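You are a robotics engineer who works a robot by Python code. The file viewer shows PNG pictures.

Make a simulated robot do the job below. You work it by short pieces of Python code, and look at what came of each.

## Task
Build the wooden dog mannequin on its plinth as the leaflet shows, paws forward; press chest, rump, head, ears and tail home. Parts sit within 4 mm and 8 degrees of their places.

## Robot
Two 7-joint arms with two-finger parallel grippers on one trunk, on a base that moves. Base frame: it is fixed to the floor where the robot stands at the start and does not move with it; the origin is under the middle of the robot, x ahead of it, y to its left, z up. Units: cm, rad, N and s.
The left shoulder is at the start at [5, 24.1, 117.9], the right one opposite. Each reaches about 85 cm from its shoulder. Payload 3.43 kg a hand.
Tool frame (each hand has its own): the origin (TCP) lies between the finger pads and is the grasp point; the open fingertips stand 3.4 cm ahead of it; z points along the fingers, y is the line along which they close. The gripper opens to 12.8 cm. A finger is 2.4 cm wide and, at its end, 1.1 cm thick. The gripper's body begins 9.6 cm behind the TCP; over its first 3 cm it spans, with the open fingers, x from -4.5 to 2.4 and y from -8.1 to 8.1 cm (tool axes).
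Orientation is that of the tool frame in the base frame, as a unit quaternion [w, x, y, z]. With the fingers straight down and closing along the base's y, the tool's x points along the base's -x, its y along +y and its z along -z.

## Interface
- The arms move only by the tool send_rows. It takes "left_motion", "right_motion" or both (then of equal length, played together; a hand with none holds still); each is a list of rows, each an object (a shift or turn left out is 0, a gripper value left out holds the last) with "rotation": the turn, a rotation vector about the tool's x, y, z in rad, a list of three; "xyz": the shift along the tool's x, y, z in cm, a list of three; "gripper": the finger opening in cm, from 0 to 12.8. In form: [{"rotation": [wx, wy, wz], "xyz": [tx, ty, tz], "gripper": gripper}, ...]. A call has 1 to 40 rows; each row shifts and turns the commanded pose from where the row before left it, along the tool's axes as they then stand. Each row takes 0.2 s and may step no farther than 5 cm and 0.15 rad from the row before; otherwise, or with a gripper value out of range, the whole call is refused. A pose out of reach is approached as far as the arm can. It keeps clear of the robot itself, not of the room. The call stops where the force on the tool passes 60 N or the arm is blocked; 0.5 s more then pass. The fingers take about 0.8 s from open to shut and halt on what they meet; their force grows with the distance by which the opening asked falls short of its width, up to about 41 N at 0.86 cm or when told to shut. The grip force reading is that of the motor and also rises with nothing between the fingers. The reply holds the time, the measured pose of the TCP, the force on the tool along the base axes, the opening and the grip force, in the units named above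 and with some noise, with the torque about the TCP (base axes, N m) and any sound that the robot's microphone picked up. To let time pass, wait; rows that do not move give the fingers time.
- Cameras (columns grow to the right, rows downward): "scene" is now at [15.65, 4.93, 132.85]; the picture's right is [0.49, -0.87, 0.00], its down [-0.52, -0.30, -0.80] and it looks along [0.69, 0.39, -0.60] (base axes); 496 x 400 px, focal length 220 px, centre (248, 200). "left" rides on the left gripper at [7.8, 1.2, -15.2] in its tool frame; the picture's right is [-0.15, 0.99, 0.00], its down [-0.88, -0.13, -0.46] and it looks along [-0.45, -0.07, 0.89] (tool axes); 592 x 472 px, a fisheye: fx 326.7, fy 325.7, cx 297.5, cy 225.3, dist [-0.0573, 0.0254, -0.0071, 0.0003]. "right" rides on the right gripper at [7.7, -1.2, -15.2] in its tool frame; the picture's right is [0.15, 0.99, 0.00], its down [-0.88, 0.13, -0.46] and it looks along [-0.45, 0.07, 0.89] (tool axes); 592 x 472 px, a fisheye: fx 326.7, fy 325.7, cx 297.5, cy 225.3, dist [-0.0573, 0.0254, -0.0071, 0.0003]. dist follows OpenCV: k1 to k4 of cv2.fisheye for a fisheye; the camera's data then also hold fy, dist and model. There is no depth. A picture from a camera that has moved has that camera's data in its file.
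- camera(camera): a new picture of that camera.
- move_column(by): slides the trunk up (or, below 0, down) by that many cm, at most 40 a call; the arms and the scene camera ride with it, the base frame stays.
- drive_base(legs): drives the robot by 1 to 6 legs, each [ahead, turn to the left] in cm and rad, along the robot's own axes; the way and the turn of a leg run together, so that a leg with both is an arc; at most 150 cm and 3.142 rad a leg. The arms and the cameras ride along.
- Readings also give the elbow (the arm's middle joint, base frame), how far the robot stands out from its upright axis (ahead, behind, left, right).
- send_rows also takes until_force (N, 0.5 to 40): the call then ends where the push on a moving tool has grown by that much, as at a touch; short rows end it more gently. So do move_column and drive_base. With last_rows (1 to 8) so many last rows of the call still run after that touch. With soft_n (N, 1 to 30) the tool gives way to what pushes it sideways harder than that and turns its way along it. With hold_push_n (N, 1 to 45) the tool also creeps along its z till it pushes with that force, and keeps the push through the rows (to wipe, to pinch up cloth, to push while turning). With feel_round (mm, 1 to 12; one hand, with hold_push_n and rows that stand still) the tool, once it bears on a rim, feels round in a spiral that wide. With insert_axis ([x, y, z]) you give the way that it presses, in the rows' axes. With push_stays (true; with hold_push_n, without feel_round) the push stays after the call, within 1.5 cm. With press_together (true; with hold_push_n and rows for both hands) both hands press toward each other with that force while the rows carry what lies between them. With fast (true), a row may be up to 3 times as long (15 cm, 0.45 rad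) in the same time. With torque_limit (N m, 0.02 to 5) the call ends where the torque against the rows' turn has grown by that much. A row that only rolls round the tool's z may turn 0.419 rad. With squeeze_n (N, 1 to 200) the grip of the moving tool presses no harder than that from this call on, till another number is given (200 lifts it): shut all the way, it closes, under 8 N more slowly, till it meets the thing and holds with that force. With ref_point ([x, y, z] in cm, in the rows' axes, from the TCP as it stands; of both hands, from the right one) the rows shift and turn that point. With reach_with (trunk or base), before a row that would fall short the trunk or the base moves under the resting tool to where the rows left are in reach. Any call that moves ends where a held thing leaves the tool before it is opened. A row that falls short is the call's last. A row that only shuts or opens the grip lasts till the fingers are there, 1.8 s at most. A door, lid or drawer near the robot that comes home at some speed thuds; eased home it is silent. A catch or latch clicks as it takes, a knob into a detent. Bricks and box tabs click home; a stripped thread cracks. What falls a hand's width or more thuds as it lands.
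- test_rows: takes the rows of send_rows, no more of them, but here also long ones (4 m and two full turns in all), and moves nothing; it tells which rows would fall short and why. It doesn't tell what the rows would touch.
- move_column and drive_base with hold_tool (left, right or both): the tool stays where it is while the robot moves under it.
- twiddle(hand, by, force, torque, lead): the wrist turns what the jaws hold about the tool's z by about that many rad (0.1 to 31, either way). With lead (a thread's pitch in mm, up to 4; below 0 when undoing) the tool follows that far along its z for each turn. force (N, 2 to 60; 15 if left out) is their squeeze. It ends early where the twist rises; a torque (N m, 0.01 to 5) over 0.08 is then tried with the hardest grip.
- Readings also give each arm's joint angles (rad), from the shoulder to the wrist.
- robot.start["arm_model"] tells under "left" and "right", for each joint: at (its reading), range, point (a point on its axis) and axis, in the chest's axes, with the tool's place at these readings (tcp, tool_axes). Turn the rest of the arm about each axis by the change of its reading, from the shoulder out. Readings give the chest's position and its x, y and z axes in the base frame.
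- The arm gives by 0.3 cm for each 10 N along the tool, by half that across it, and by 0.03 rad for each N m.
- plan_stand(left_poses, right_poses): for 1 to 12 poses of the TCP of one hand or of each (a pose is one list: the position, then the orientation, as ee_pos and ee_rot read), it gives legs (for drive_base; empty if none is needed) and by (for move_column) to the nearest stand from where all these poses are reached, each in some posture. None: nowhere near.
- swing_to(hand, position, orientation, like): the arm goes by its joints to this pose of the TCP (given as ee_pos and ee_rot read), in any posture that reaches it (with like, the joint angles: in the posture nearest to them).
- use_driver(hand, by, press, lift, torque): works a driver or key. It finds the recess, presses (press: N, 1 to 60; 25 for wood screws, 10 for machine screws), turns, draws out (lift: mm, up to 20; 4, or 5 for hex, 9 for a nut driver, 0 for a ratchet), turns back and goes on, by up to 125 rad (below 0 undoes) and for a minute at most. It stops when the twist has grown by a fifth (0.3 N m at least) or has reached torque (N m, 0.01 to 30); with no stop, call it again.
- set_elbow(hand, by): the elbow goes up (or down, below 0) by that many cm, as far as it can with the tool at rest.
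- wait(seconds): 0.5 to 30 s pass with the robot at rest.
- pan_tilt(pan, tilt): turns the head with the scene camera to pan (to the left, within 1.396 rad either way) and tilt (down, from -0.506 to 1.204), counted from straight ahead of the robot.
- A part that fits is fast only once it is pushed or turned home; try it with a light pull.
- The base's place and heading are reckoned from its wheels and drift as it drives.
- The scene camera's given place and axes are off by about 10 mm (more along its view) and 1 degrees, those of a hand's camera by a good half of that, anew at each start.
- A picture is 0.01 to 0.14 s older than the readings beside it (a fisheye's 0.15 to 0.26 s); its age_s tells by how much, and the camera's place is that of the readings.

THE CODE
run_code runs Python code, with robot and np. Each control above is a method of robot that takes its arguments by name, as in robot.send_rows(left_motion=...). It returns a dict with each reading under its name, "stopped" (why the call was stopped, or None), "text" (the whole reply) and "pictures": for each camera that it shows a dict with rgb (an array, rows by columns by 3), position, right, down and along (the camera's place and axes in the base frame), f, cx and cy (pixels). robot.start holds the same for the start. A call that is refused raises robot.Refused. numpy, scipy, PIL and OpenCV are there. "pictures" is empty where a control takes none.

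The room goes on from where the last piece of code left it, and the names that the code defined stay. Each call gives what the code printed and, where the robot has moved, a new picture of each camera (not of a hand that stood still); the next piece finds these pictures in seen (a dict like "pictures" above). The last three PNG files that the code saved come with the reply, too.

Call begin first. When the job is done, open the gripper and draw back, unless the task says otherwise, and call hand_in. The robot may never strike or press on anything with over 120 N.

Request:
begin()

```text
The code runs in /workdir/runs/start0.
time_s: 0.0
left_ee_pos: [24.06, 28.45, 118.0]
left_ee_rot: [0.0, -0.001, 1.0, -0.001]
left_force: [0.6, 0.2, 0.1]
left_moment: [-0.01, 0.0, 0.0]
left_opening: 12.8
left_gripper_force: 0.2
left_joint angles: [0.215, 2.185, 0.504, 2.218, -0.644, 1.686, -2.337]
left_elbow: [2.67, 49.02, 136.38]
right_ee_pos: [36.64, 6.4, 114.37]
right_ee_rot: [0.0, 0.001, 1.0, 0.0]
right_force: [0.3, -0.5, -0.4]
right_moment: [-0.01, 0.0, -0.06]
right_opening: 12.82
right_gripper_force: 0.1
right_joint angles: [1.939, 0.007, -1.333, 1.449, -1.222, 1.838, -1.609]
right_elbow: [33.84, -22.23, 129.6]
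trunk travel left (down, up): [-35.0, 5.1]
robot x, y, heading: [-0.14, -0.16, -0.0]
stands out: [41.5, 28.0, 56.3, 29.5]
chest position: [0.24, -0.02, 117.87]
chest axes: [[1.0, 0.0, 0.0], [0.0, 1.0, 0.0], [0.0, 0.0, 1.0]]
head pan, tilt: [0.518, 0.648]
at 0 s; pictures: scene, right, left
```

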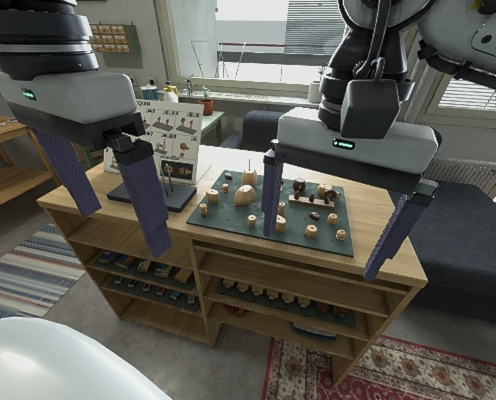

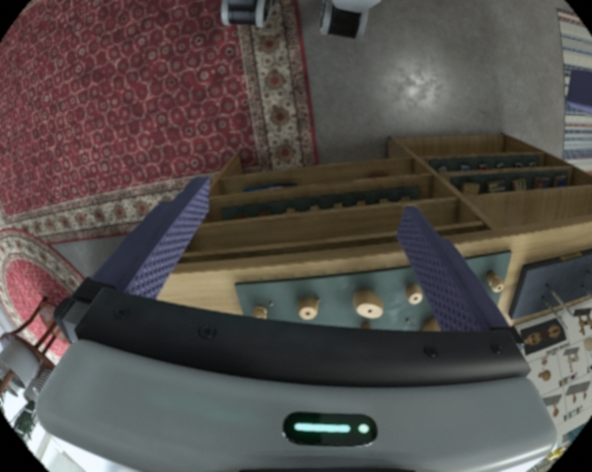

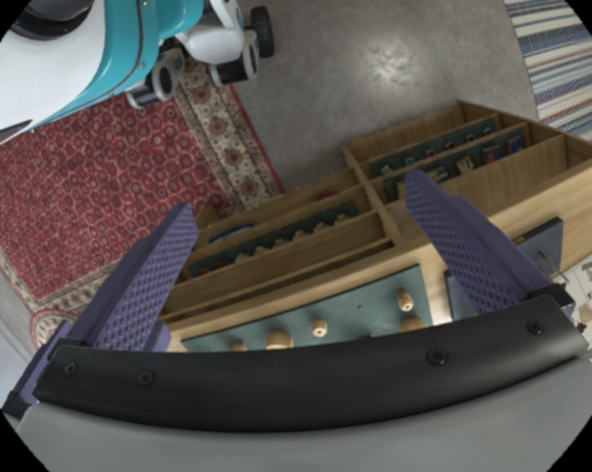

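```python
import numpy as np, cv2
from PIL import Image
print(robot.start.keys())
for k,v in robot.start.items():
    if k not in('pictures','text'): print(k,v)
for k,v in robot.start['pictures'].items():
    print(k,{a:b for a,b in v.items() if a!='rgb'})
im=robot.start['pictures']['scene']['rgb']
Image.fromarray(im[80:280,80:380]).resize((1200,800),Image.BICUBIC).save('a.png')
```

```text
dict_keys(['stopped', 'text', 'time_s', 'left_ee_pos', 'left_ee_rot', 'left_force', 'left_moment', 'left_opening', 'left_gripper_force', 'left_joint angles', 'left_elbow', 'right_ee_pos', 'right_ee_rot', 'right_force', 'right_moment', 'right_opening', 'right_gripper_force', 'right_joint angles', 'right_elbow', 'trunk travel left (down, up)', 'robot x, y, heading', 'stands out', 'chest position', 'chest axes', 'head pan, tilt', 'pictures', 'arm_model'])
stopped None
time_s 0.0
left_ee_pos [24.06, 28.45, 118.0]
left_ee_rot [0.0, -0.001, 1.0, -0.001]
left_force [0.6, 0.2, 0.1]
left_moment [-0.01, 0.0, 0.0]
left_opening 12.8
left_gripper_force 0.2
left_joint angles [0.215, 2.185, 0.504, 2.218, -0.644, 1.686, -2.337]
left_elbow [2.67, 49.02, 136.38]
right_ee_pos [36.64, 6.4, 114.37]
right_ee_rot [0.0, 0.001, 1.0, 0.0]
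right_force [0.3, -0.5, -0.4]
right_moment [-0.01, 0.0, -0.06]
right_opening 12.82
right_gripper_force 0.1
right_joint angles [1.939, 0.007, -1.333, 1.449, -1.222, 1.838, -1.609]
right_elbow [33.84, -22.23, 129.6]
trunk travel left (down, up) [-35.0, 5.1]
robot x, y, heading [-0.14, -0.16, -0.0]
stands out [41.5, 28.0, 56.3, 29.5]
chest position [0.24, -0.02, 117.87]
chest axes [[1.0, 0.0, 0.0], [0.0, 1.0, 0.0], [0.0, 0.0, 1.0]]
head pan, tilt [0.518, 0.648]
arm_model {'left': {'at': [0.21537, 2.18463, 0.50388, 2.21814, -0.64333, 1.68669, -2.33665], 'range': [[-1.15192, 2.96706], [-0.40143, 2.56563], [-2.56563, 2.56563], [0.03491, 2.51327], [-2.86234, 2.86234], [-2.00713, 2.00713], [-3.00197, 3.00197]], 'point': [[5.0, 17.67, 0.0], [5.0, 24.11, 0.0], [3.86, 31.72, 5.23], [2.73, 48.9, 18.59], [10.08, 43.01, 21.3], [24.14, 28.42, 23.7], [24.15, 28.41, 18.2]], 'axis': [[0.0, -1.0, 0.0], [0.9769, 0.0, 0.2137], [0.1231, -0.8175, -0.5627], [0.6246, 0.5044, -0.5962], [-0.6894, 0.7148, -0.1174], [0.7199, 0.6941, -0.0006], [-0.0008, 0.0017, 1.0]], 'slides': [False, False, False, False, False, False, False], 'tcp': [24.16, 28.38, 0.1], 'tool_axes': [[-1.0, -0.0014, -0.0008], [-0.0014, 1.0, -0.0017], [0.0008, -0.0017, -1.0]]}, 'right': {'at': [1.93871, 0.00733, -1.33378, 1.44897, -1.22138, 1.83766, -1.6085], 'range': [[-1.15192, 2.96706], [-0.40143, 2.56563], [-2.56563, 2.56563], [0.03491, 2.51327], [-2.86234, 2.86234], [-2.00713, 2.00713], [-3.00197, 3.00197]], 'point': [[5.0, -17.68, 0.0], [5.0, -24.12, 0.0], [13.68, -24.18, 3.34], [33.77, -22.4, 11.59], [35.99, -13.39, 14.78], [36.73, 6.27, 20.16], [36.73, 6.27, 14.66]], 'axis': [[0.0, -1.0, 0.0], [0.3596, 0.0, -0.9331], [0.9331, -0.0073, 0.3596], [-0.3512, -0.2348, 0.9064], [0.0362, 0.9639, 0.2637], [-0.9993, 0.0375, 0.0002], [-0.0002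, 0.0, -1.0]], 'slides': [False, False, False, False, False, False, False], 'tcp': [36.72, 6.27, -3.44], 'tool_axes': [[-1.0, -0.0002, 0.0002], [-0.0002, 1.0, 0.0], [-0.0002, 0.0, -1.0]]}}
scene {'position': array([ 15.65,   4.93, 132.85]), 'right': array([ 0.4948, -0.869 ,  0.    ]), 'down': array([-0.5245, -0.2986, -0.7973]), 'along': array([ 0.6929,  0.3945, -0.6035]), 'f': 219.7, 'cx': 248.0, 'cy': 200.0, 'age_s': 0.031}
right {'position': array([ 28.9 ,   5.15, 129.59]), 'right': array([-1.478e-01,  9.890e-01,  3.000e-04]), 'down': array([0.8802, 0.1313, 0.456 ]), 'along': array([ 0.451 ,  0.0675, -0.89  ]), 'f': 326.7, 'cx': 297.5, 'cy': 225.3, 'fy': 325.7, 'dist': array([-0.0573,  0.0254, -0.0071,  0.0003]), 'model': 'fisheye', 'age_s': 0.206}
left {'position': array([ 16.47,  29.55, 133.08]), 'right': array([ 0.1466,  0.9892, -0.002 ]), 'down': array([ 0.8799, -0.1294,  0.4572]), 'along': array([ 0.452 , -0.0689, -0.8894]), 'f': 326.7, 'cx': 297.5, 'cy': 225.3, 'fy': 325.7, 'dist': array([-0.0573,  0.0254, -0.0071,  0.0003]), 'model': 'fisheye', 'age_s': 0.238}
at 0 s; pictures: a.png
```

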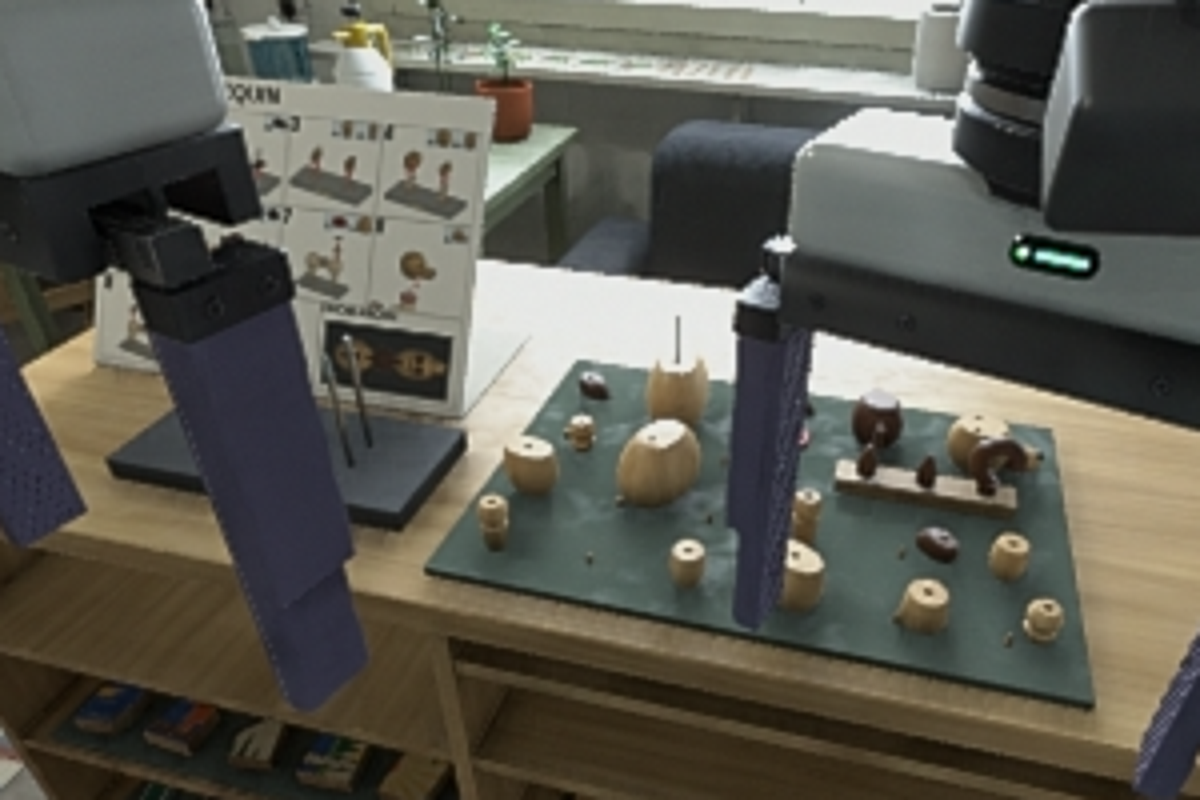

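```python
import pickle
helpers = r'''
import numpy as np, cv2, time
from PIL import Image, ImageDraw
from scipy.spatial.transform import Rotation as Rot
np.set_printoptions(precision=3, suppress=True)
def q2R(q): return Rot.from_quat([q[1],q[2],q[3],q[0]]).as_matrix()
def R2q(R):
    q=Rot.from_matrix(R).as_quat(); return [float(q[3]),float(q[0]),float(q[1]),float(q[2])]
def rv(v): return Rot.from_rotvec(v).as_matrix()
def unit(v):
    v=np.array(v,float); return v/np.linalg.norm(v)
def ray(c,u,v):
    if c.get('model')=='fisheye':
        K=np.array([[c['f'],0,c['cx']],[0,c['fy'],c['cy']],[0,0,1]])
        p=cv2.fisheye.undistortPoints(np.array([[[u,v]]],float),K,np.array(c['dist'],float))[0,0]
    else:
        p=[(u-c['cx'])/c['f'],(v-c['cy'])/c['f']]
    d=p[0]*np.array(c['right'])+p[1]*np.array(c['down'])+np.array(c['along'])
    return np.array(c['position'],float),unit(d)
def onz(c,u,v,z):
    o,d=ray(c,u,v); return o+d*(z-o[2])/d[2]
def proj(c,P):
    P=np.atleast_2d(np.array(P,float))-np.array(c['position'])
    x=P@np.array(c['right']);y=P@np.array(c['down']);z=P@np.array(c['along'])
    if c.get('model')=='fisheye':
        r=np.hypot(x,y)+1e-12; th=np.arctan2(r,z); k=c['dist']
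        td=th*(1+k[0]*th**2+k[1]*th**4+k[2]*th**6+k[3]*th**8)
        return np.stack([c['cx']+c['f']*td*x/r,c['cy']+c['fy']*td*y/r],1)
    return np.stack([c['cx']+c['f']*x/z,c['cy']+c['f']*y/z],1)
def tri(obs):
    A=np.zeros((3,3));b=np.zeros(3)
    for c,u,v in obs:
        o,d=ray(c,u,v);M=np.eye(3)-np.outer(d,d);A+=M;b+=M@o
    P=np.linalg.solve(A,b)
    return P,[np.round(proj(c,P)[0]-[u,v],1) for c,u,v in obs]
def crop(c,x0,y0,x1,y1,s,name,grid=20,pts=None):
    im=c['rgb'] if isinstance(c,dict) else c
    I=Image.fromarray(im[y0:y1,x0:x1]).resize((int((x1-x0)*s),int((y1-y0)*s)),Image.BICUBIC)
    D=ImageDraw.Draw(I)
    if grid:
        for x in range((x0//grid+1)*grid,x1,grid):
            X=(x-x0+.5)*s; D.line([X,0,X,8],fill=(255,255,0)); D.text((X+2,8),str(x),fill=(255,255,0))
        for y in range((y0//grid+1)*grid,y1,grid):
            Y=(y-y0+.5)*s; D.line([0,Y,8,Y],fill=(255,255,0)); D.text((10,Y-5),str(y),fill=(255,255,0))
    if pts is not None:
        for u,v in pts:
            X=(u-x0+.5)*s;Y=(v-y0+.5)*s;D.ellipse([X-2,Y-2,X+2,Y+2],fill=(255,0,0))
    if name: I.save(name)
    return I
def warp(c,centre,ex,ey,w,h,ppc):
    # rectified view of the plane through centre with axes ex (right), ey (down); w,h in cm
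    xs=(np.arange(int(w*ppc))+.5)/ppc-w/2; ys=(np.arange(int(h*ppc))+.5)/ppc-h/2
    X,Y=np.meshgrid(xs,ys)
    P=np.array(centre)+X[...,None]*np.array(ex)+Y[...,None]*np.array(ey)
    uv=proj(c,P.reshape(-1,3)).reshape(X.shape+(2,)).astype(np.float32)
    return cv2.remap(c['rgb'],uv[...,0],uv[...,1],cv2.INTER_CUBIC)
'''
open('helpers.py','w').write(helpers)
exec(helpers)
S0=robot.start['pictures']
s=S0['scene'];r=S0['right'];l=S0['left']
# mat near-left corner, near-right corner
print(tri([(s,80+426/4,80+571/4),(r,510,252),(l,420,265)]))
print(tri([(s,80+1092/4,80+705/4),(r,236,284),(l,181,340)]))
```

```text
(array([49.228, 45.842, 88.417]), [array([-1.3, -4.2]), array([-3.6, -1.7]), array([-1.6, -3.6])])
(array([58.596,  0.087, 91.354]), [array([ 0.8, -6.4]), array([-2.1, -4.5]), array([ 0.3, -4.3])])
at 0 s; pictures: none, as the robot has not moved
```

```python
for n,(u,v) in dict(matNL=(426,571),matNR=(1092,705),matFR=(1053,428),matFL=(578,360),plNR=(400,528),plNL=(110,478),plFR=(465,448),lfR=(462,415),lfL=(96,365)).items():
    print(n,onz(s,80+u/4,80+v/4,88))
mv = r'''
ST={}
def upd(r):
    for k,v in r.items():
        if k not in('pictures','text'): ST[k]=v
    return r
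def pose(h): return np.array(ST[h+'_ee_pos'],float), q2R(ST[h+'_ee_rot'])
def mkrows(p0,R0,p1,R1,step=4.0,astep=0.14,grip=None,n=None):
    d=np.array(p1,float)-p0; w=Rot.from_matrix(R0.T@R1).as_rotvec()
    if n is None: n=max(1,int(np.ceil(max(np.linalg.norm(d)/step,np.linalg.norm(w)/astep))))
    rows=[];R=R0.copy()
    for i in range(n):
        row={'rotation':[float(a) for a in w/n],'xyz':[float(a) for a in R.T@d/n]}
        if grip is not None: row['gripper']=float(grip)
        rows.append(row);R=R@rv(w/n)
    return rows
def send(h,rows,**kw):
    r=robot.send_rows(**{h+'_motion':rows},**kw); upd(r)
    if r['stopped']: print('STOPPED',r['stopped'])
    return r
def move(h,p=None,R=None,grip=None,step=4.0,astep=0.14,**kw):
    p0,R0=pose(h)
    if p is None:p=p0
    if R is None:R=R0
    rows=mkrows(p0,R0,p,R,step,astep,grip)
    for i in range(0,len(rows),40):
        r=send(h,rows[i:i+40],**kw)
        if r['stopped']:break
    p1,R1=pose(h); e=np.linalg.norm(p1-p); a=np.linalg.norm(Rot.from_matrix(R1.T@R).as_rotvec())
    if (e>0.4 or a>0.03) and not r['stopped']: print('MOVE ERR',h,p1-p,round(a,3),r['text'][:300])
    return r
def test(h,p,R):
    p0,R0=pose(h)
    r=robot.test_rows(**{h+'_motion':mkrows(p0,R0,p,R,4,0.14)[:40]}); return r['text']
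def Rdown(yaw,pitch=0,roll=0):
    # yaw 0: camera on the robot's side; pitch>0 tips the fingers away from the camera side (forward)
    return rv([0,0,yaw])@rv([0,-pitch,0])@rv([roll,0,0])@np.diag([-1.,1,-1])
def cam(n):
    r=robot.camera(camera=n); upd(r); c=dict(r['pictures'][n])
    if n!='scene': c['tp'],c['tR']=pose(n)
    return c
def st(h=None):
    for a in ([h] if h else ['left','right']):
        p,R=pose(a)
        print(a,p,'z',R[:,2],'x',R[:,0],'F',ST[a+'_force'],'open',ST[a+'_opening'],ST[a+'_gripper_force'],'q',ST[a+'_joint angles'],'elb',ST[a+'_elbow'])
'''
open('mv.py','w').write(mv); exec(mv)
upd(robot.start); st()
r=robot.camera(camera='left'); print(r.keys()); print(r['text'])
```

```text
matNL [48.342 44.601 88.   ]
matNR [59.803 -0.472 88.   ]
matFR [91.307  7.785 88.   ]
matFL [80.173 52.826 88.   ]
plNR [51.077 49.788 88.   ]
plNL [43.801 75.812 88.   ]
plFR [62.138 52.559 88.   ]
lfR [66.177 56.346 88.   ]
lfL [54.935 95.063 88.   ]
left [ 24.06  28.45 118.  ] z [ 0.    -0.002 -1.   ] x [-1.    -0.002  0.   ] F [0.6, 0.2, 0.1] open 12.8 0.2 q [0.215, 2.185, 0.504, 2.218, -0.644, 1.686, -2.337] elb [2.67, 49.02, 136.38]
right [ 36.64   6.4  114.37] z [ 0.  0. -1.] x [-1.     0.002  0.   ] F [0.3, -0.5, -0.4] open 12.82 0.1 q [1.939, 0.007, -1.333, 1.449, -1.222, 1.838, -1.609] elb [33.84, -22.23, 129.6]
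dict_keys(['stopped', 'text', 'taken', 'pictures'])
taken
at 0 s; pictures: none, as the robot has not moved
```

```python
ims=[]
for p,t in [(1.39,0.9),(0.3,1.15),(-1.2,0.8),(1.39,0.3)]:
    upd(robot.pan_tilt(pan=p,tilt=t)); ims.append(cam('scene')['rgb'])
Image.fromarray(np.vstack([np.hstack(ims[:2]),np.hstack(ims[2:])])).save('a.png')
```

```text
at 8 s; pictures: scene, a.png
```

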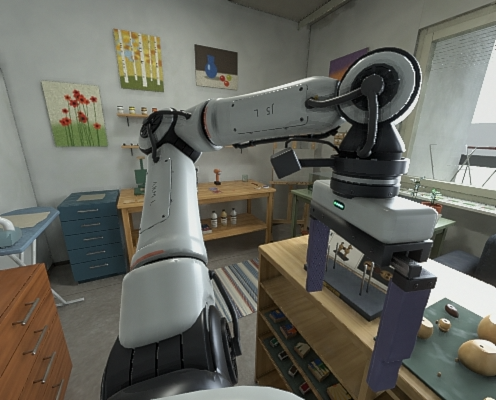

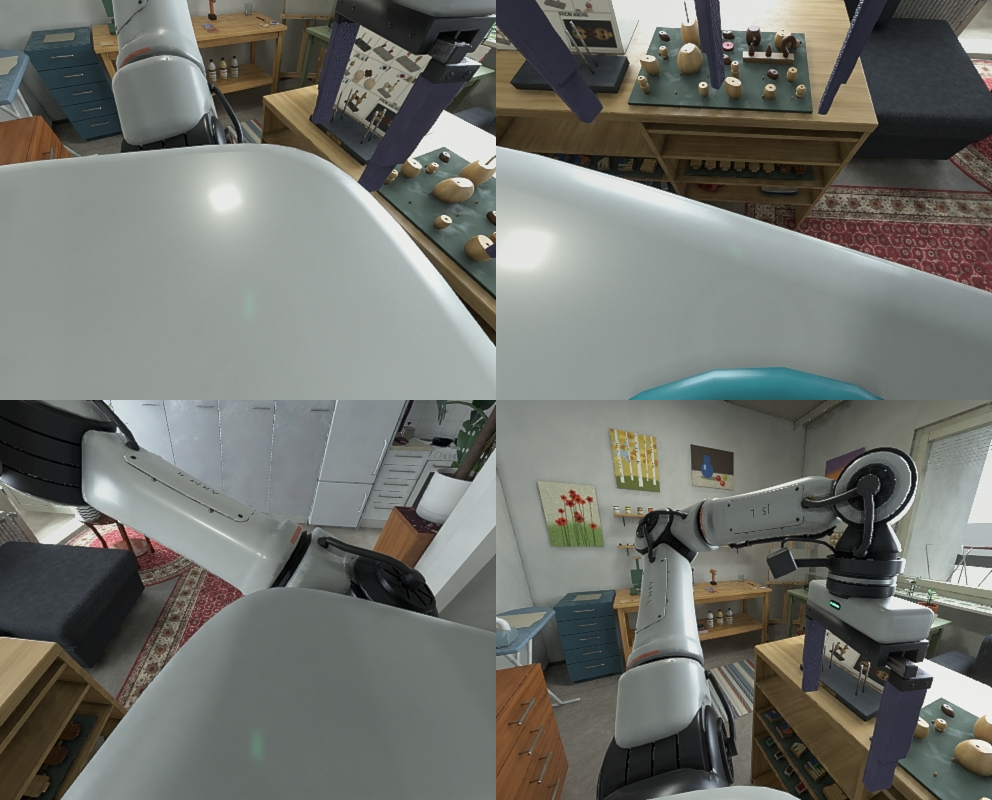

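```python
r=upd(robot.drive_base(legs=[[0,1.82],[30,0],[0,-1.57]])); print(r['text'])
upd(robot.pan_tilt(pan=0,tilt=0.65))
```

```text
time_s: 18.1
left_ee_pos: [10.2, 62.22, 117.89]
left_ee_rot: [0.0, -0.121, 0.993, 0.0]
left_force: [0.1, -0.3, -0.1]
left_moment: [0.02, 0.02, -0.01]
left_opening: 12.8
left_gripper_force: 0.1
left_joint angles: [0.213, 2.185, 0.504, 2.218, -0.644, 1.688, -2.337]
left_elbow: [-15.59, 76.79, 136.37]
right_ee_pos: [27.7, 43.56, 114.5]
right_ee_rot: [0.0, -0.121, 0.993, 0.001]
right_force: [-0.2, -0.3, 0.4]
right_moment: [0.01, 0.02, 0.01]
right_opening: 12.82
right_gripper_force: 0.0
right_joint angles: [1.937, 0.009, -1.333, 1.45, -1.222, 1.838, -1.607]
right_elbow: [32.02, 15.58, 129.35]
trunk travel left (down, up): [-35.0, 5.1]
robot x, y, heading: [-6.6, 29.13, 0.241]
stands out: [41.5, 28.0, 56.3, 29.5]
chest position: [-6.6, 28.8, 117.94]
chest axes: [[0.971, 0.2393, -0.0001], [-0.2393, 0.971, 0.0002], [0.0001, -0.0001, 1.0]]
head pan, tilt: [1.388, 0.302]
at 20 s; pictures: scene, right, left
```

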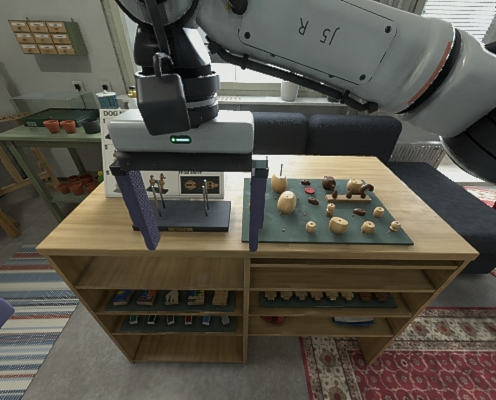

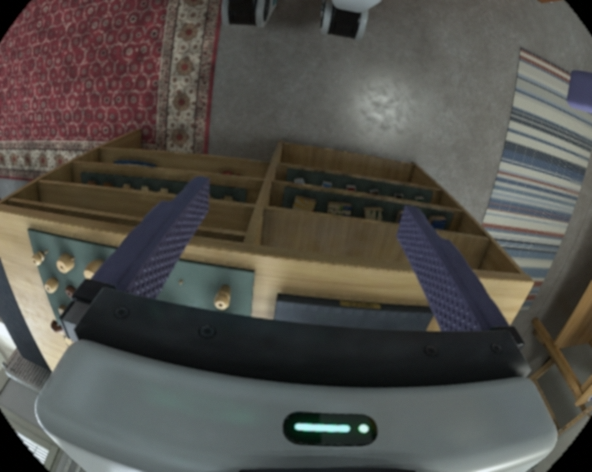

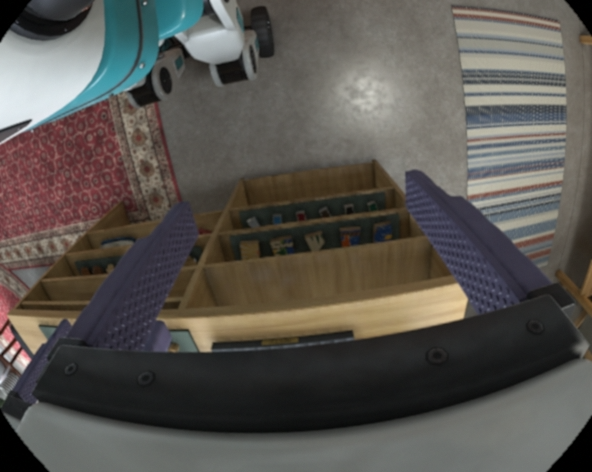

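```python
mv2 = r'''
HW=0.245
RW=rv([0,0,-HW])   # base -> W
def pose(h): return RW@np.array(ST[h+'_ee_pos'],float), RW@q2R(ST[h+'_ee_rot'])
def force(h): return RW@np.array(ST[h+'_force'],float)
def toW(c):
    c=dict(c)
    for k in('position','right','down','along'): c[k]=RW@np.array(c[k],float)
    return c
def cam(n):
    r=robot.camera(camera=n); c=toW(r['pictures'][n])
    if n!='scene': c['tp'],c['tR']=pose(n)
    c['name']=n
    return c
def st(h=None):
    for a in ([h] if h else ['left','right']):
        p,R=pose(a)
        print(a,p,'z',R[:,2],'x',R[:,0],'F',force(a),'open',ST[a+'_opening'],ST[a+'_gripper_force'],'q',ST[a+'_joint angles'],'elb',RW@ST[a+'_elbow'])
def swing(h,p,R,like=None):
    kw={} if like is None else {'like':like}
    r=upd(robot.swing_to(hand=h,position=[float(a) for a in RW.T@np.array(p,float)],orientation=R2q(RW.T@R),**kw))
    if r['stopped']: print('STOPPED',r['stopped'])
    return r
def bp(p,R): return [float(a) for a in RW.T@np.array(p,float)]+R2q(RW.T@R)
'''
open('mv2.py','w').write(mv2); exec(mv2)
st()
r=cam('right');l=cam('left');s=cam('scene')
print('wheel',onz(r,243,26,6),onz(r,345,36,6),onz(l,235,84,6),onz(l,150,104,6))
print('edge',onz(r,255,244,88),onz(r,531,279,88),onz(s,36,250,88),onz(s,478,257,88), onz(r,277,143,0))
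print(RW@ST['chest position'])
```

```text
left [ 24.953  57.917 117.89 ] z [ 0.  0. -1.] x [-1.     0.001  0.   ] F [-0.315 -0.024  0.5  ] open 12.8 0.1 q [0.215, 2.183, 0.504, 2.218, -0.644, 1.688, -2.337] elb [  3.395  78.676 136.57 ]
right [ 37.422  35.596 114.5  ] z [ 0.     0.002 -1.   ] x [-1.     0.002 -0.   ] F [-0.873  0.218 -0.5  ] open 12.82 0.1 q [1.937, 0.007, -1.333, 1.45, -1.222, 1.838, -1.607] elb [ 34.491   7.22  129.51 ]
wheel [13.085 12.     6.   ] [11.907 49.786  6.   ] [17.277 34.446  6.   ] [16.537 -2.984  6.   ]
edge [54.596 31.943 88.   ] [55.957 86.69  88.   ] [55.556 84.533 88.   ] [ 52.907 -28.506  88.   ] [59.249 30.67   0.   ]
[  0.575  29.553 117.94 ]
at 20 s; pictures: none, as the robot has not moved
```

```python
print(tri([(r,345,22),(l,232,70)])); print(tri([(r,243,12),(l,150,90)]))
print(onz(l,262,30,8))
Image.fromarray(np.hstack([r['rgb'][:160,150:450],l['rgb'][:160,50:350]])).resize((1500,400),Image.BICUBIC).save('a.png')
```

```text
(array([14.101, 43.419, 51.147]), [array([-0.8, -2.8]), array([1.7, 2.2])])
(array([13.684, 18.439, 46.833]), [array([-1.3, -3.6]), array([2.3, 2.6])])
[-2.221 48.404  8.   ]
at 20 s; pictures: a.png
```

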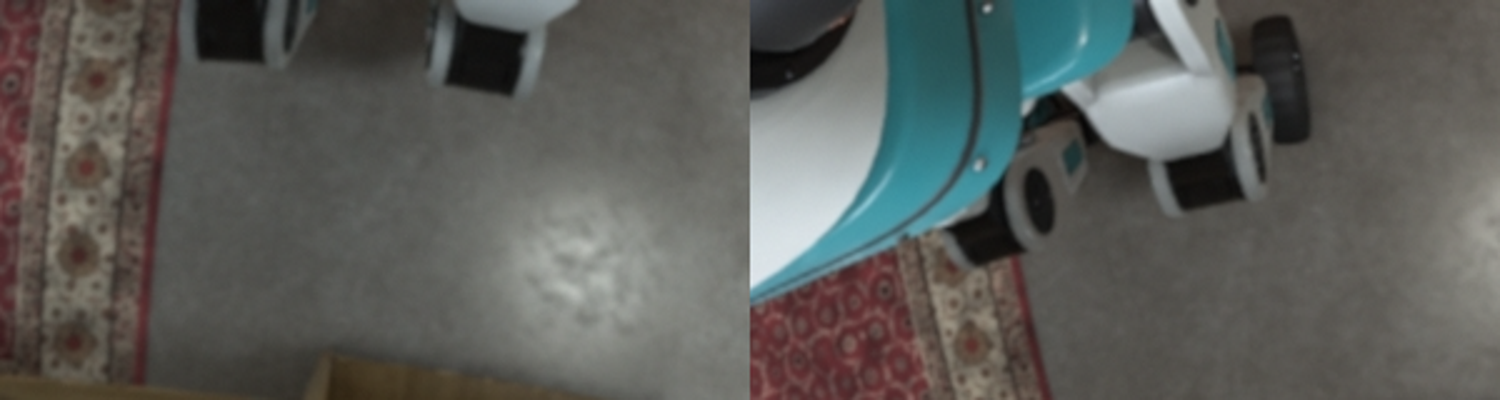

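```python
r=upd(robot.drive_base(legs=[[20,0]])); print(r['stopped'],ST['robot x, y, heading'],ST['stands out'])
st()
def Rfw(yaw,down):
    # camera on top, fingers pointing along yaw, tipped down by 'down'
    return rv([0,0,yaw])@rv([0,down,0])@np.array([[0,0,1.],[0,-1,0],[1,0,0]])
print(test('left',[58,58,112],Rfw(0,0.5)))
```

```text
None [12.69, 33.55, 0.242] [41.5, 28.0, 56.3, 29.5]
left [ 44.565  57.9   118.09 ] z [ 0.  0. -1.] x [-1.     0.001  0.   ] F [0.97 0.17 0.1 ] open 12.8 0.1 q [0.215, 2.183, 0.504, 2.218, -0.644, 1.688, -2.337] elb [ 23.178  78.317 136.79 ]
right [ 57.038  35.887 114.51 ] z [ 0.     0.002 -1.   ] x [-1.     0.002 -0.   ] F [0.776 0.631 0.5  ] open 12.82 0.1 q [1.937, 0.007, -1.333, 1.45, -1.222, 1.838, -1.607] elb [ 54.175   7.328 129.32 ]
left hand would fall short: row 12, 13, 14, 15, 16, 17, 18, 19, 20, 21, 22, 23 (row 12: joint 4, 6, 7 at its end (1 is at the shoulder); short by 0.7 cm and 0.14 rad; the last pose is in reach with the trunk moved by -15.0 cm; with reach_with the robot looks for a place from which the rows are in reach)
at 22 s; pictures: scene, right, left
```

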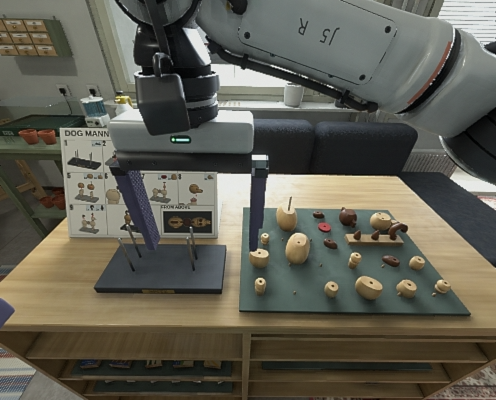

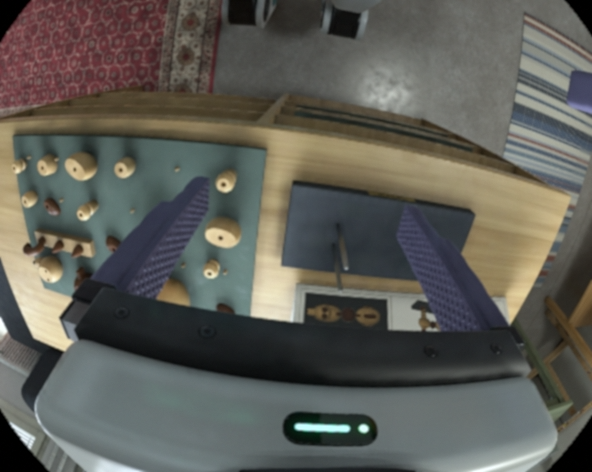

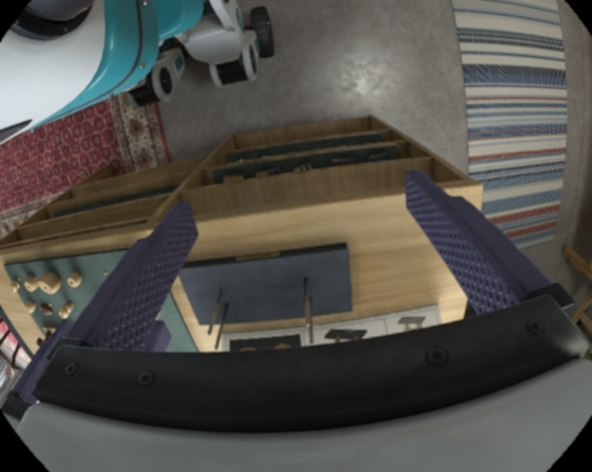

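```python
ik = r'''
from scipy.optimize import least_squares
AM=robot.start['arm_model']
def fk(h,q,pts=False):
    m=AM[h];R=np.eye(3);t=np.zeros(3);P=[]
    for i in range(7):
        p=np.array(m['point'][i]);P.append(R@p+t)
        Ri=rv(unit(m['axis'][i])*(q[i]-m['at'][i]))
        t=R@(p-Ri@p)+t;R=R@Ri
    C=RW@np.array(ST['chest axes']).T; c=RW@np.array(ST['chest position'])
    p=C@(R@np.array(m['tcp'])+t)+c; Rt=C@R@np.array(m['tool_axes']).T
    if pts: return p,Rt,[C@a+c for a in P]
    return p,Rt
def ik(h,p,R,q0=None,w=0.02,marg=0.05):
    m=AM[h];lo=np.array(m['range'])[:,0]+marg;hi=np.array(m['range'])[:,1]-marg
    if q0 is None:q0=ST[h+'_joint angles']
    q0=np.clip(q0,lo+1e-3,hi-1e-3)
    def f(q):
        a,B=fk(h,q)
        return np.r_[a-p,20*Rot.from_matrix(B.T@R).as_rotvec(),w*(q-q0)]
    s=least_squares(f,q0,bounds=(lo,hi),max_nfev=60)
    return s.x,np.linalg.norm(s.fun[:6])
def iks(h,p,R,n=12):
    m=np.array(AM[h]['range']);out=[];rg=np.random.default_rng(0)
    for i in range(n):
        q,e=ik(h,np.array(p,float),R,rg.uniform(m[:,0],m[:,1])*0.7+0.15*(m[:,0]+m[:,1]))
        if e<0.2: out.append((float(np.min(np.minimum(q-m[:,0],m[:,1]-q))),q,fk(h,q,True)[2][3]))
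    out.sort(key=lambda a:-a[0]); return out
'''
open('ik.py','w').write(ik); exec(ik)
for h in('left','right'): print(fk(h,ST[h+'_joint angles'])[0],pose(h)[0])
move('right',[60,5,114],Rdown(0)); st('right')
upd(robot.pan_tilt(pan=0.3,tilt=0.65))
s=cam('scene'); crop(s,100,100,320,300,5,'a.png')
for p,R in [([62,58,112],Rfw(0,0.5)),([62,58,108],Rfw(0,0.7)),([62,58,118],Rdown(0,1.2))]:
    print(p)
    for o in iks('left',p,R,8)[:3]: print(o)
```

```text
[ 44.461  57.951 117.912] [ 44.565  57.9   118.09 ]
[ 56.95   35.801 114.33 ] [ 57.038  35.887 114.51 ]
right [ 60.001   4.82  113.79 ] z [ 0.     0.004 -1.   ] x [-1.     0.001 -0.   ] F [ 0.267  0.243 -0.6  ] open 12.82 0.1 q [2.061, 0.922, -1.545, 1.852, -1.154, 1.876, -2.143] elb [ 43.183 -17.755 127.26 ]
[62, 58, 112]
[62, 58, 108]
[62, 58, 118]
at 25 s; pictures: scene, right, a.png
```

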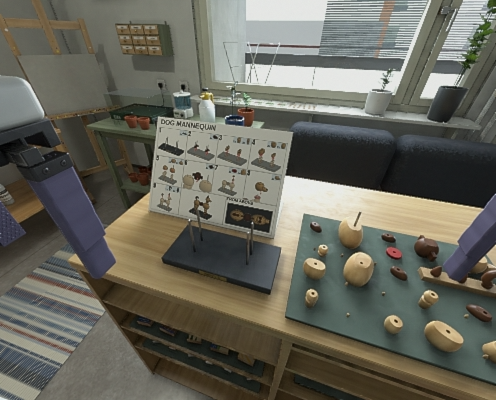

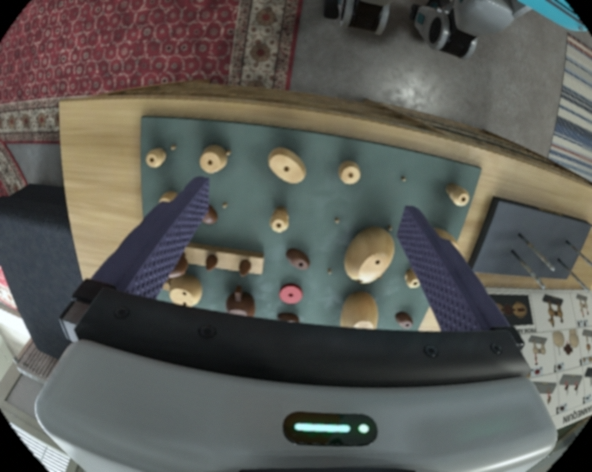

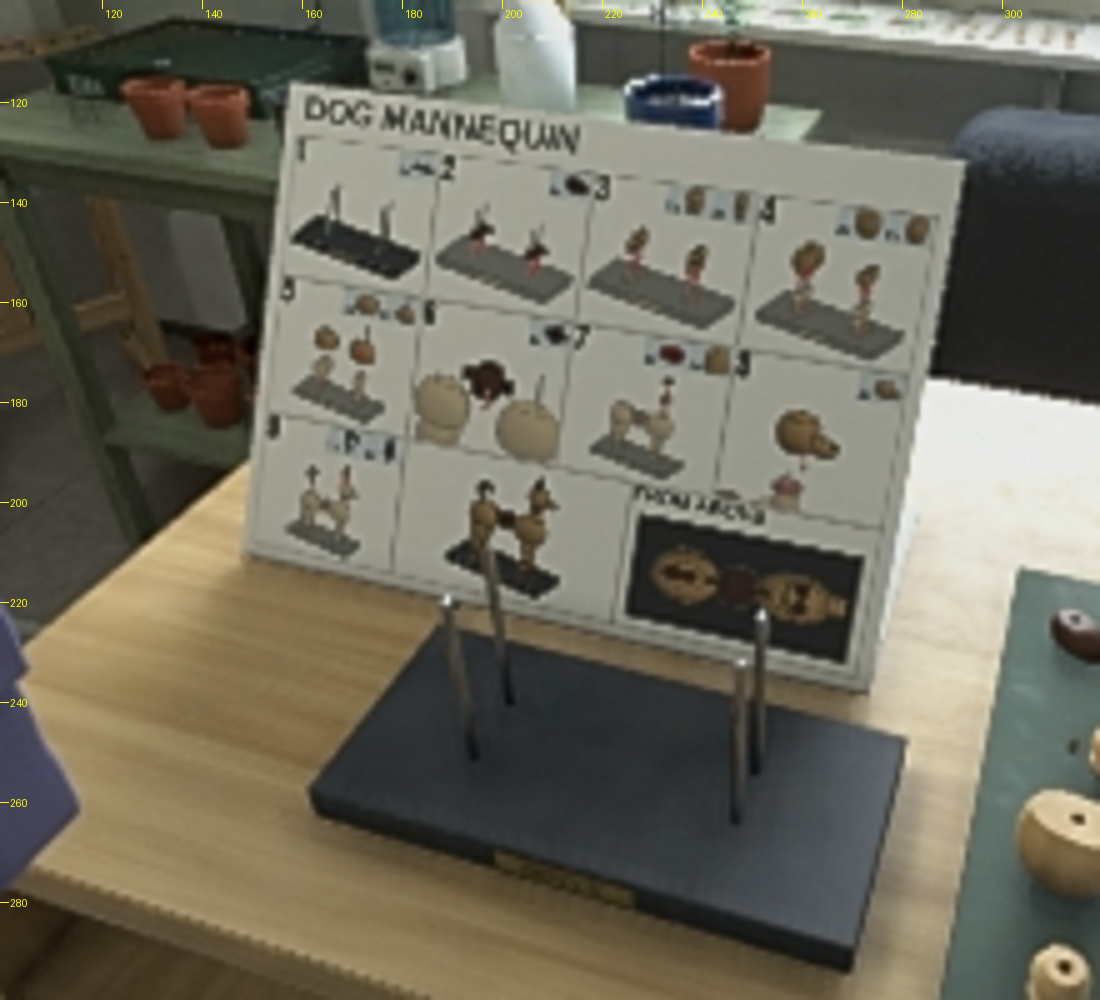

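```python
s0=toW(S0['scene'])
print('TR',tri([(s,292.5,131.5),(s0,204.3,104.5)]))
print('BR',tri([(s,273,237.5),(s0,195.5,183.8)]))
print('BL',tri([(s,148.5,210.5),(s0,104,171)]))
print('rod',tri([(s,247.5,232),(s0,161.3,168.5)]),tri([(s,247,264),(s0,167.8,196)]))
print('rod',tri([(s,251.7,222),(s0,166.7,164.5)]),tri([(s,250.6,253.7),(s0,172.3,191.3)]))
for h,p,R in [('left',[70,62,112],Rfw(0,0.5)),('left',[70,58,110],Rfw(-0.2,0.6)),('right',[68,52,108],Rfw(0.3,0.5)),('right',[68,52,108],Rfw(0.,0.5))]:
    print(h,p)
    for o in iks(h,p,R,8)[:3]: print(o)
```

```text
TR (array([ 91.477,  37.917, 113.169]), [array([-0.4,  1.1]), array([ 0.2, -0.8])])
BR (array([78.343, 38.511, 88.148]), [array([-1. ,  1.4]), array([ 0.8, -1. ])])
BL (array([77.217, 78.334, 88.438]), [array([-2.9,  2.2]), array([ 2.3, -1.5])])
rod (array([ 66.768,  42.239, 100.307]), [array([-1.6,  2.1]), array([ 1.2, -1.3])]) (array([66.571, 42.361, 90.014]), [array([-1.6,  1.9]), array([ 1.2, -1.2])])
rod (array([ 69.863,  42.301, 100.19 ]), [array([-1.7,  2.4]), array([ 1.2, -1.6])]) (array([69.586, 42.442, 89.988]), [array([-1.8,  2.1]), array([ 1.3, -1.4])])
left [70, 62, 112]
(0.11771090045823218, array([-0.493,  1.696,  0.682,  2.396, -2.299,  1.02 ,  1.166]), array([ 29.17 ,  84.284, 121.585]))
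(0.11760753009105152, array([-0.142,  1.825,  0.275,  2.396, -2.316,  0.911,  1.286]), array([ 28.462,  83.554, 125.767]))
(0.11746798686496795, array([ 0.488,  0.733,  0.083,  2.396, -2.492,  1.686,  0.471]), array([37.863, 74.534, 98.479]))
left [70, 58, 110]
(0.171117546574735, array([-0.608,  1.75 ,  0.772,  2.342, -2.101,  0.886,  0.962]), array([ 30.492,  83.937, 122.647]))
(0.17107841346256425, array([-0.473,  1.781,  0.621,  2.342, -2.103,  0.85 ,  0.99 ]), array([ 30.293,  83.756, 123.839]))
(0.171017182252295, array([-0.271,  1.877,  0.376,  2.342, -2.115,  0.755,  1.069]), array([ 29.852,  83.026, 126.966]))
right [68, 52, 108]
(0.10271143059420185, array([ 1.588, -0.299, -1.536,  1.543, -2.625,  1.559,  1.53 ]), array([ 54.281,  16.442, 118.379]))
(0.10135438386969436, array([ 1.716, -0.3  , -1.628,  1.543,  0.638, -1.49 , -1.506]), array([ 53.983,  16.48 , 121.886]))
(0.09606611543124732, array([ 1.49 , -0.305, -1.465,  1.543, -2.723,  1.603,  1.443]), array([ 54.137,  16.625, 115.657]))
right [68, 52, 108]
at 25 s; pictures: none, as the robot has not moved
```

```python
R=Rfw(0,0.3)
for o in iks('left',[70,64,120],R,8)[:3]: print(o)
q,e=ik('left',np.array([70,64,120.]),R,[-0.2,1.8,0.3,2.3,-2.2,0.9,1.1]);print(q,e)
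swing('left',[70,64,120],R,like=list(map(float,q))); st('left')
```

```text
(0.1221739686241059, array([-0.328,  1.575,  0.72 ,  2.391, -2.295,  1.02 ,  1.039]), array([ 27.262,  84.684, 118.679]))
(0.12212310054173425, array([-0.155,  1.576,  0.547,  2.391, -2.295,  1.019,  1.04 ]), array([ 27.248,  84.684, 118.715]))
(0.1219634437748689, array([ 0.478,  1.216,  0.071,  2.391, -2.317,  1.294,  0.77 ]), array([ 32.04 ,  82.797, 109.268]))
[-0.052  1.577  0.443  2.391 -2.295  1.018  1.041] 1.8991180627108046e-05
left [ 70.036  64.045 120.01 ] z [ 0.954  0.004 -0.3  ] x [0.3   0.003 0.954] F [ 0.146 -0.655  0.2  ] open 12.8 0.1 q [-0.024, 1.588, 0.412, 2.393, -2.297, 1.019, 1.056] elb [ 27.326  85.011 119.36 ]
at 29 s; pictures: scene, left
```

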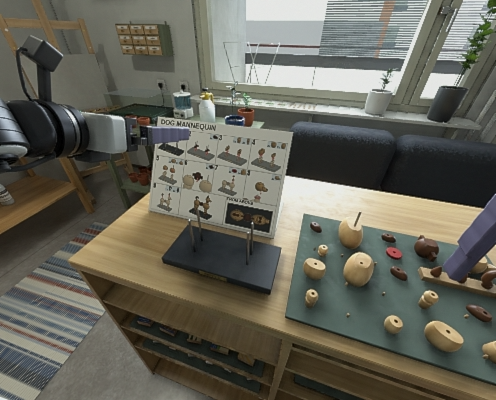

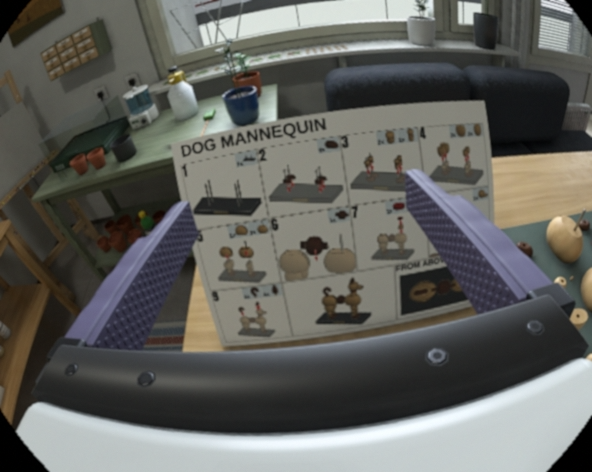

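```python
LC=np.array([84.7,58.3,100.7]); Lx=unit([0.03,-1,0]); Ly=unit([-13.1,0,-25])
LF=[]
for p,R in [([81,67,109],Rfw(0,0.3)),([81,58,109],Rfw(0,0.3)),([81,49,109],Rfw(0,0.3))]:
    move('left',p,R,step=3); robot.wait(seconds=0.5); c=cam('left'); LF.append(c)
for i,c in enumerate(LF):
    Image.fromarray(warp(c,LC+Lx*(i-1)*8,Lx,Ly,30,30,40)).save(f'l{i}.png')
st('left')
```

```text
left [ 81.044  48.83  108.81 ] z [ 0.957  0.007 -0.29 ] x [ 0.29  -0.001  0.957] F [ 0.243 -0.267  0.5  ] open 12.8 0.1 q [-1.122, 2.372, 0.967, 2.114, -2.845, 1.148, 1.88] elb [ 46.847  74.244 126.79 ]
at 35 s; pictures: scene, left, l0.png, l1.png, l2.png
```

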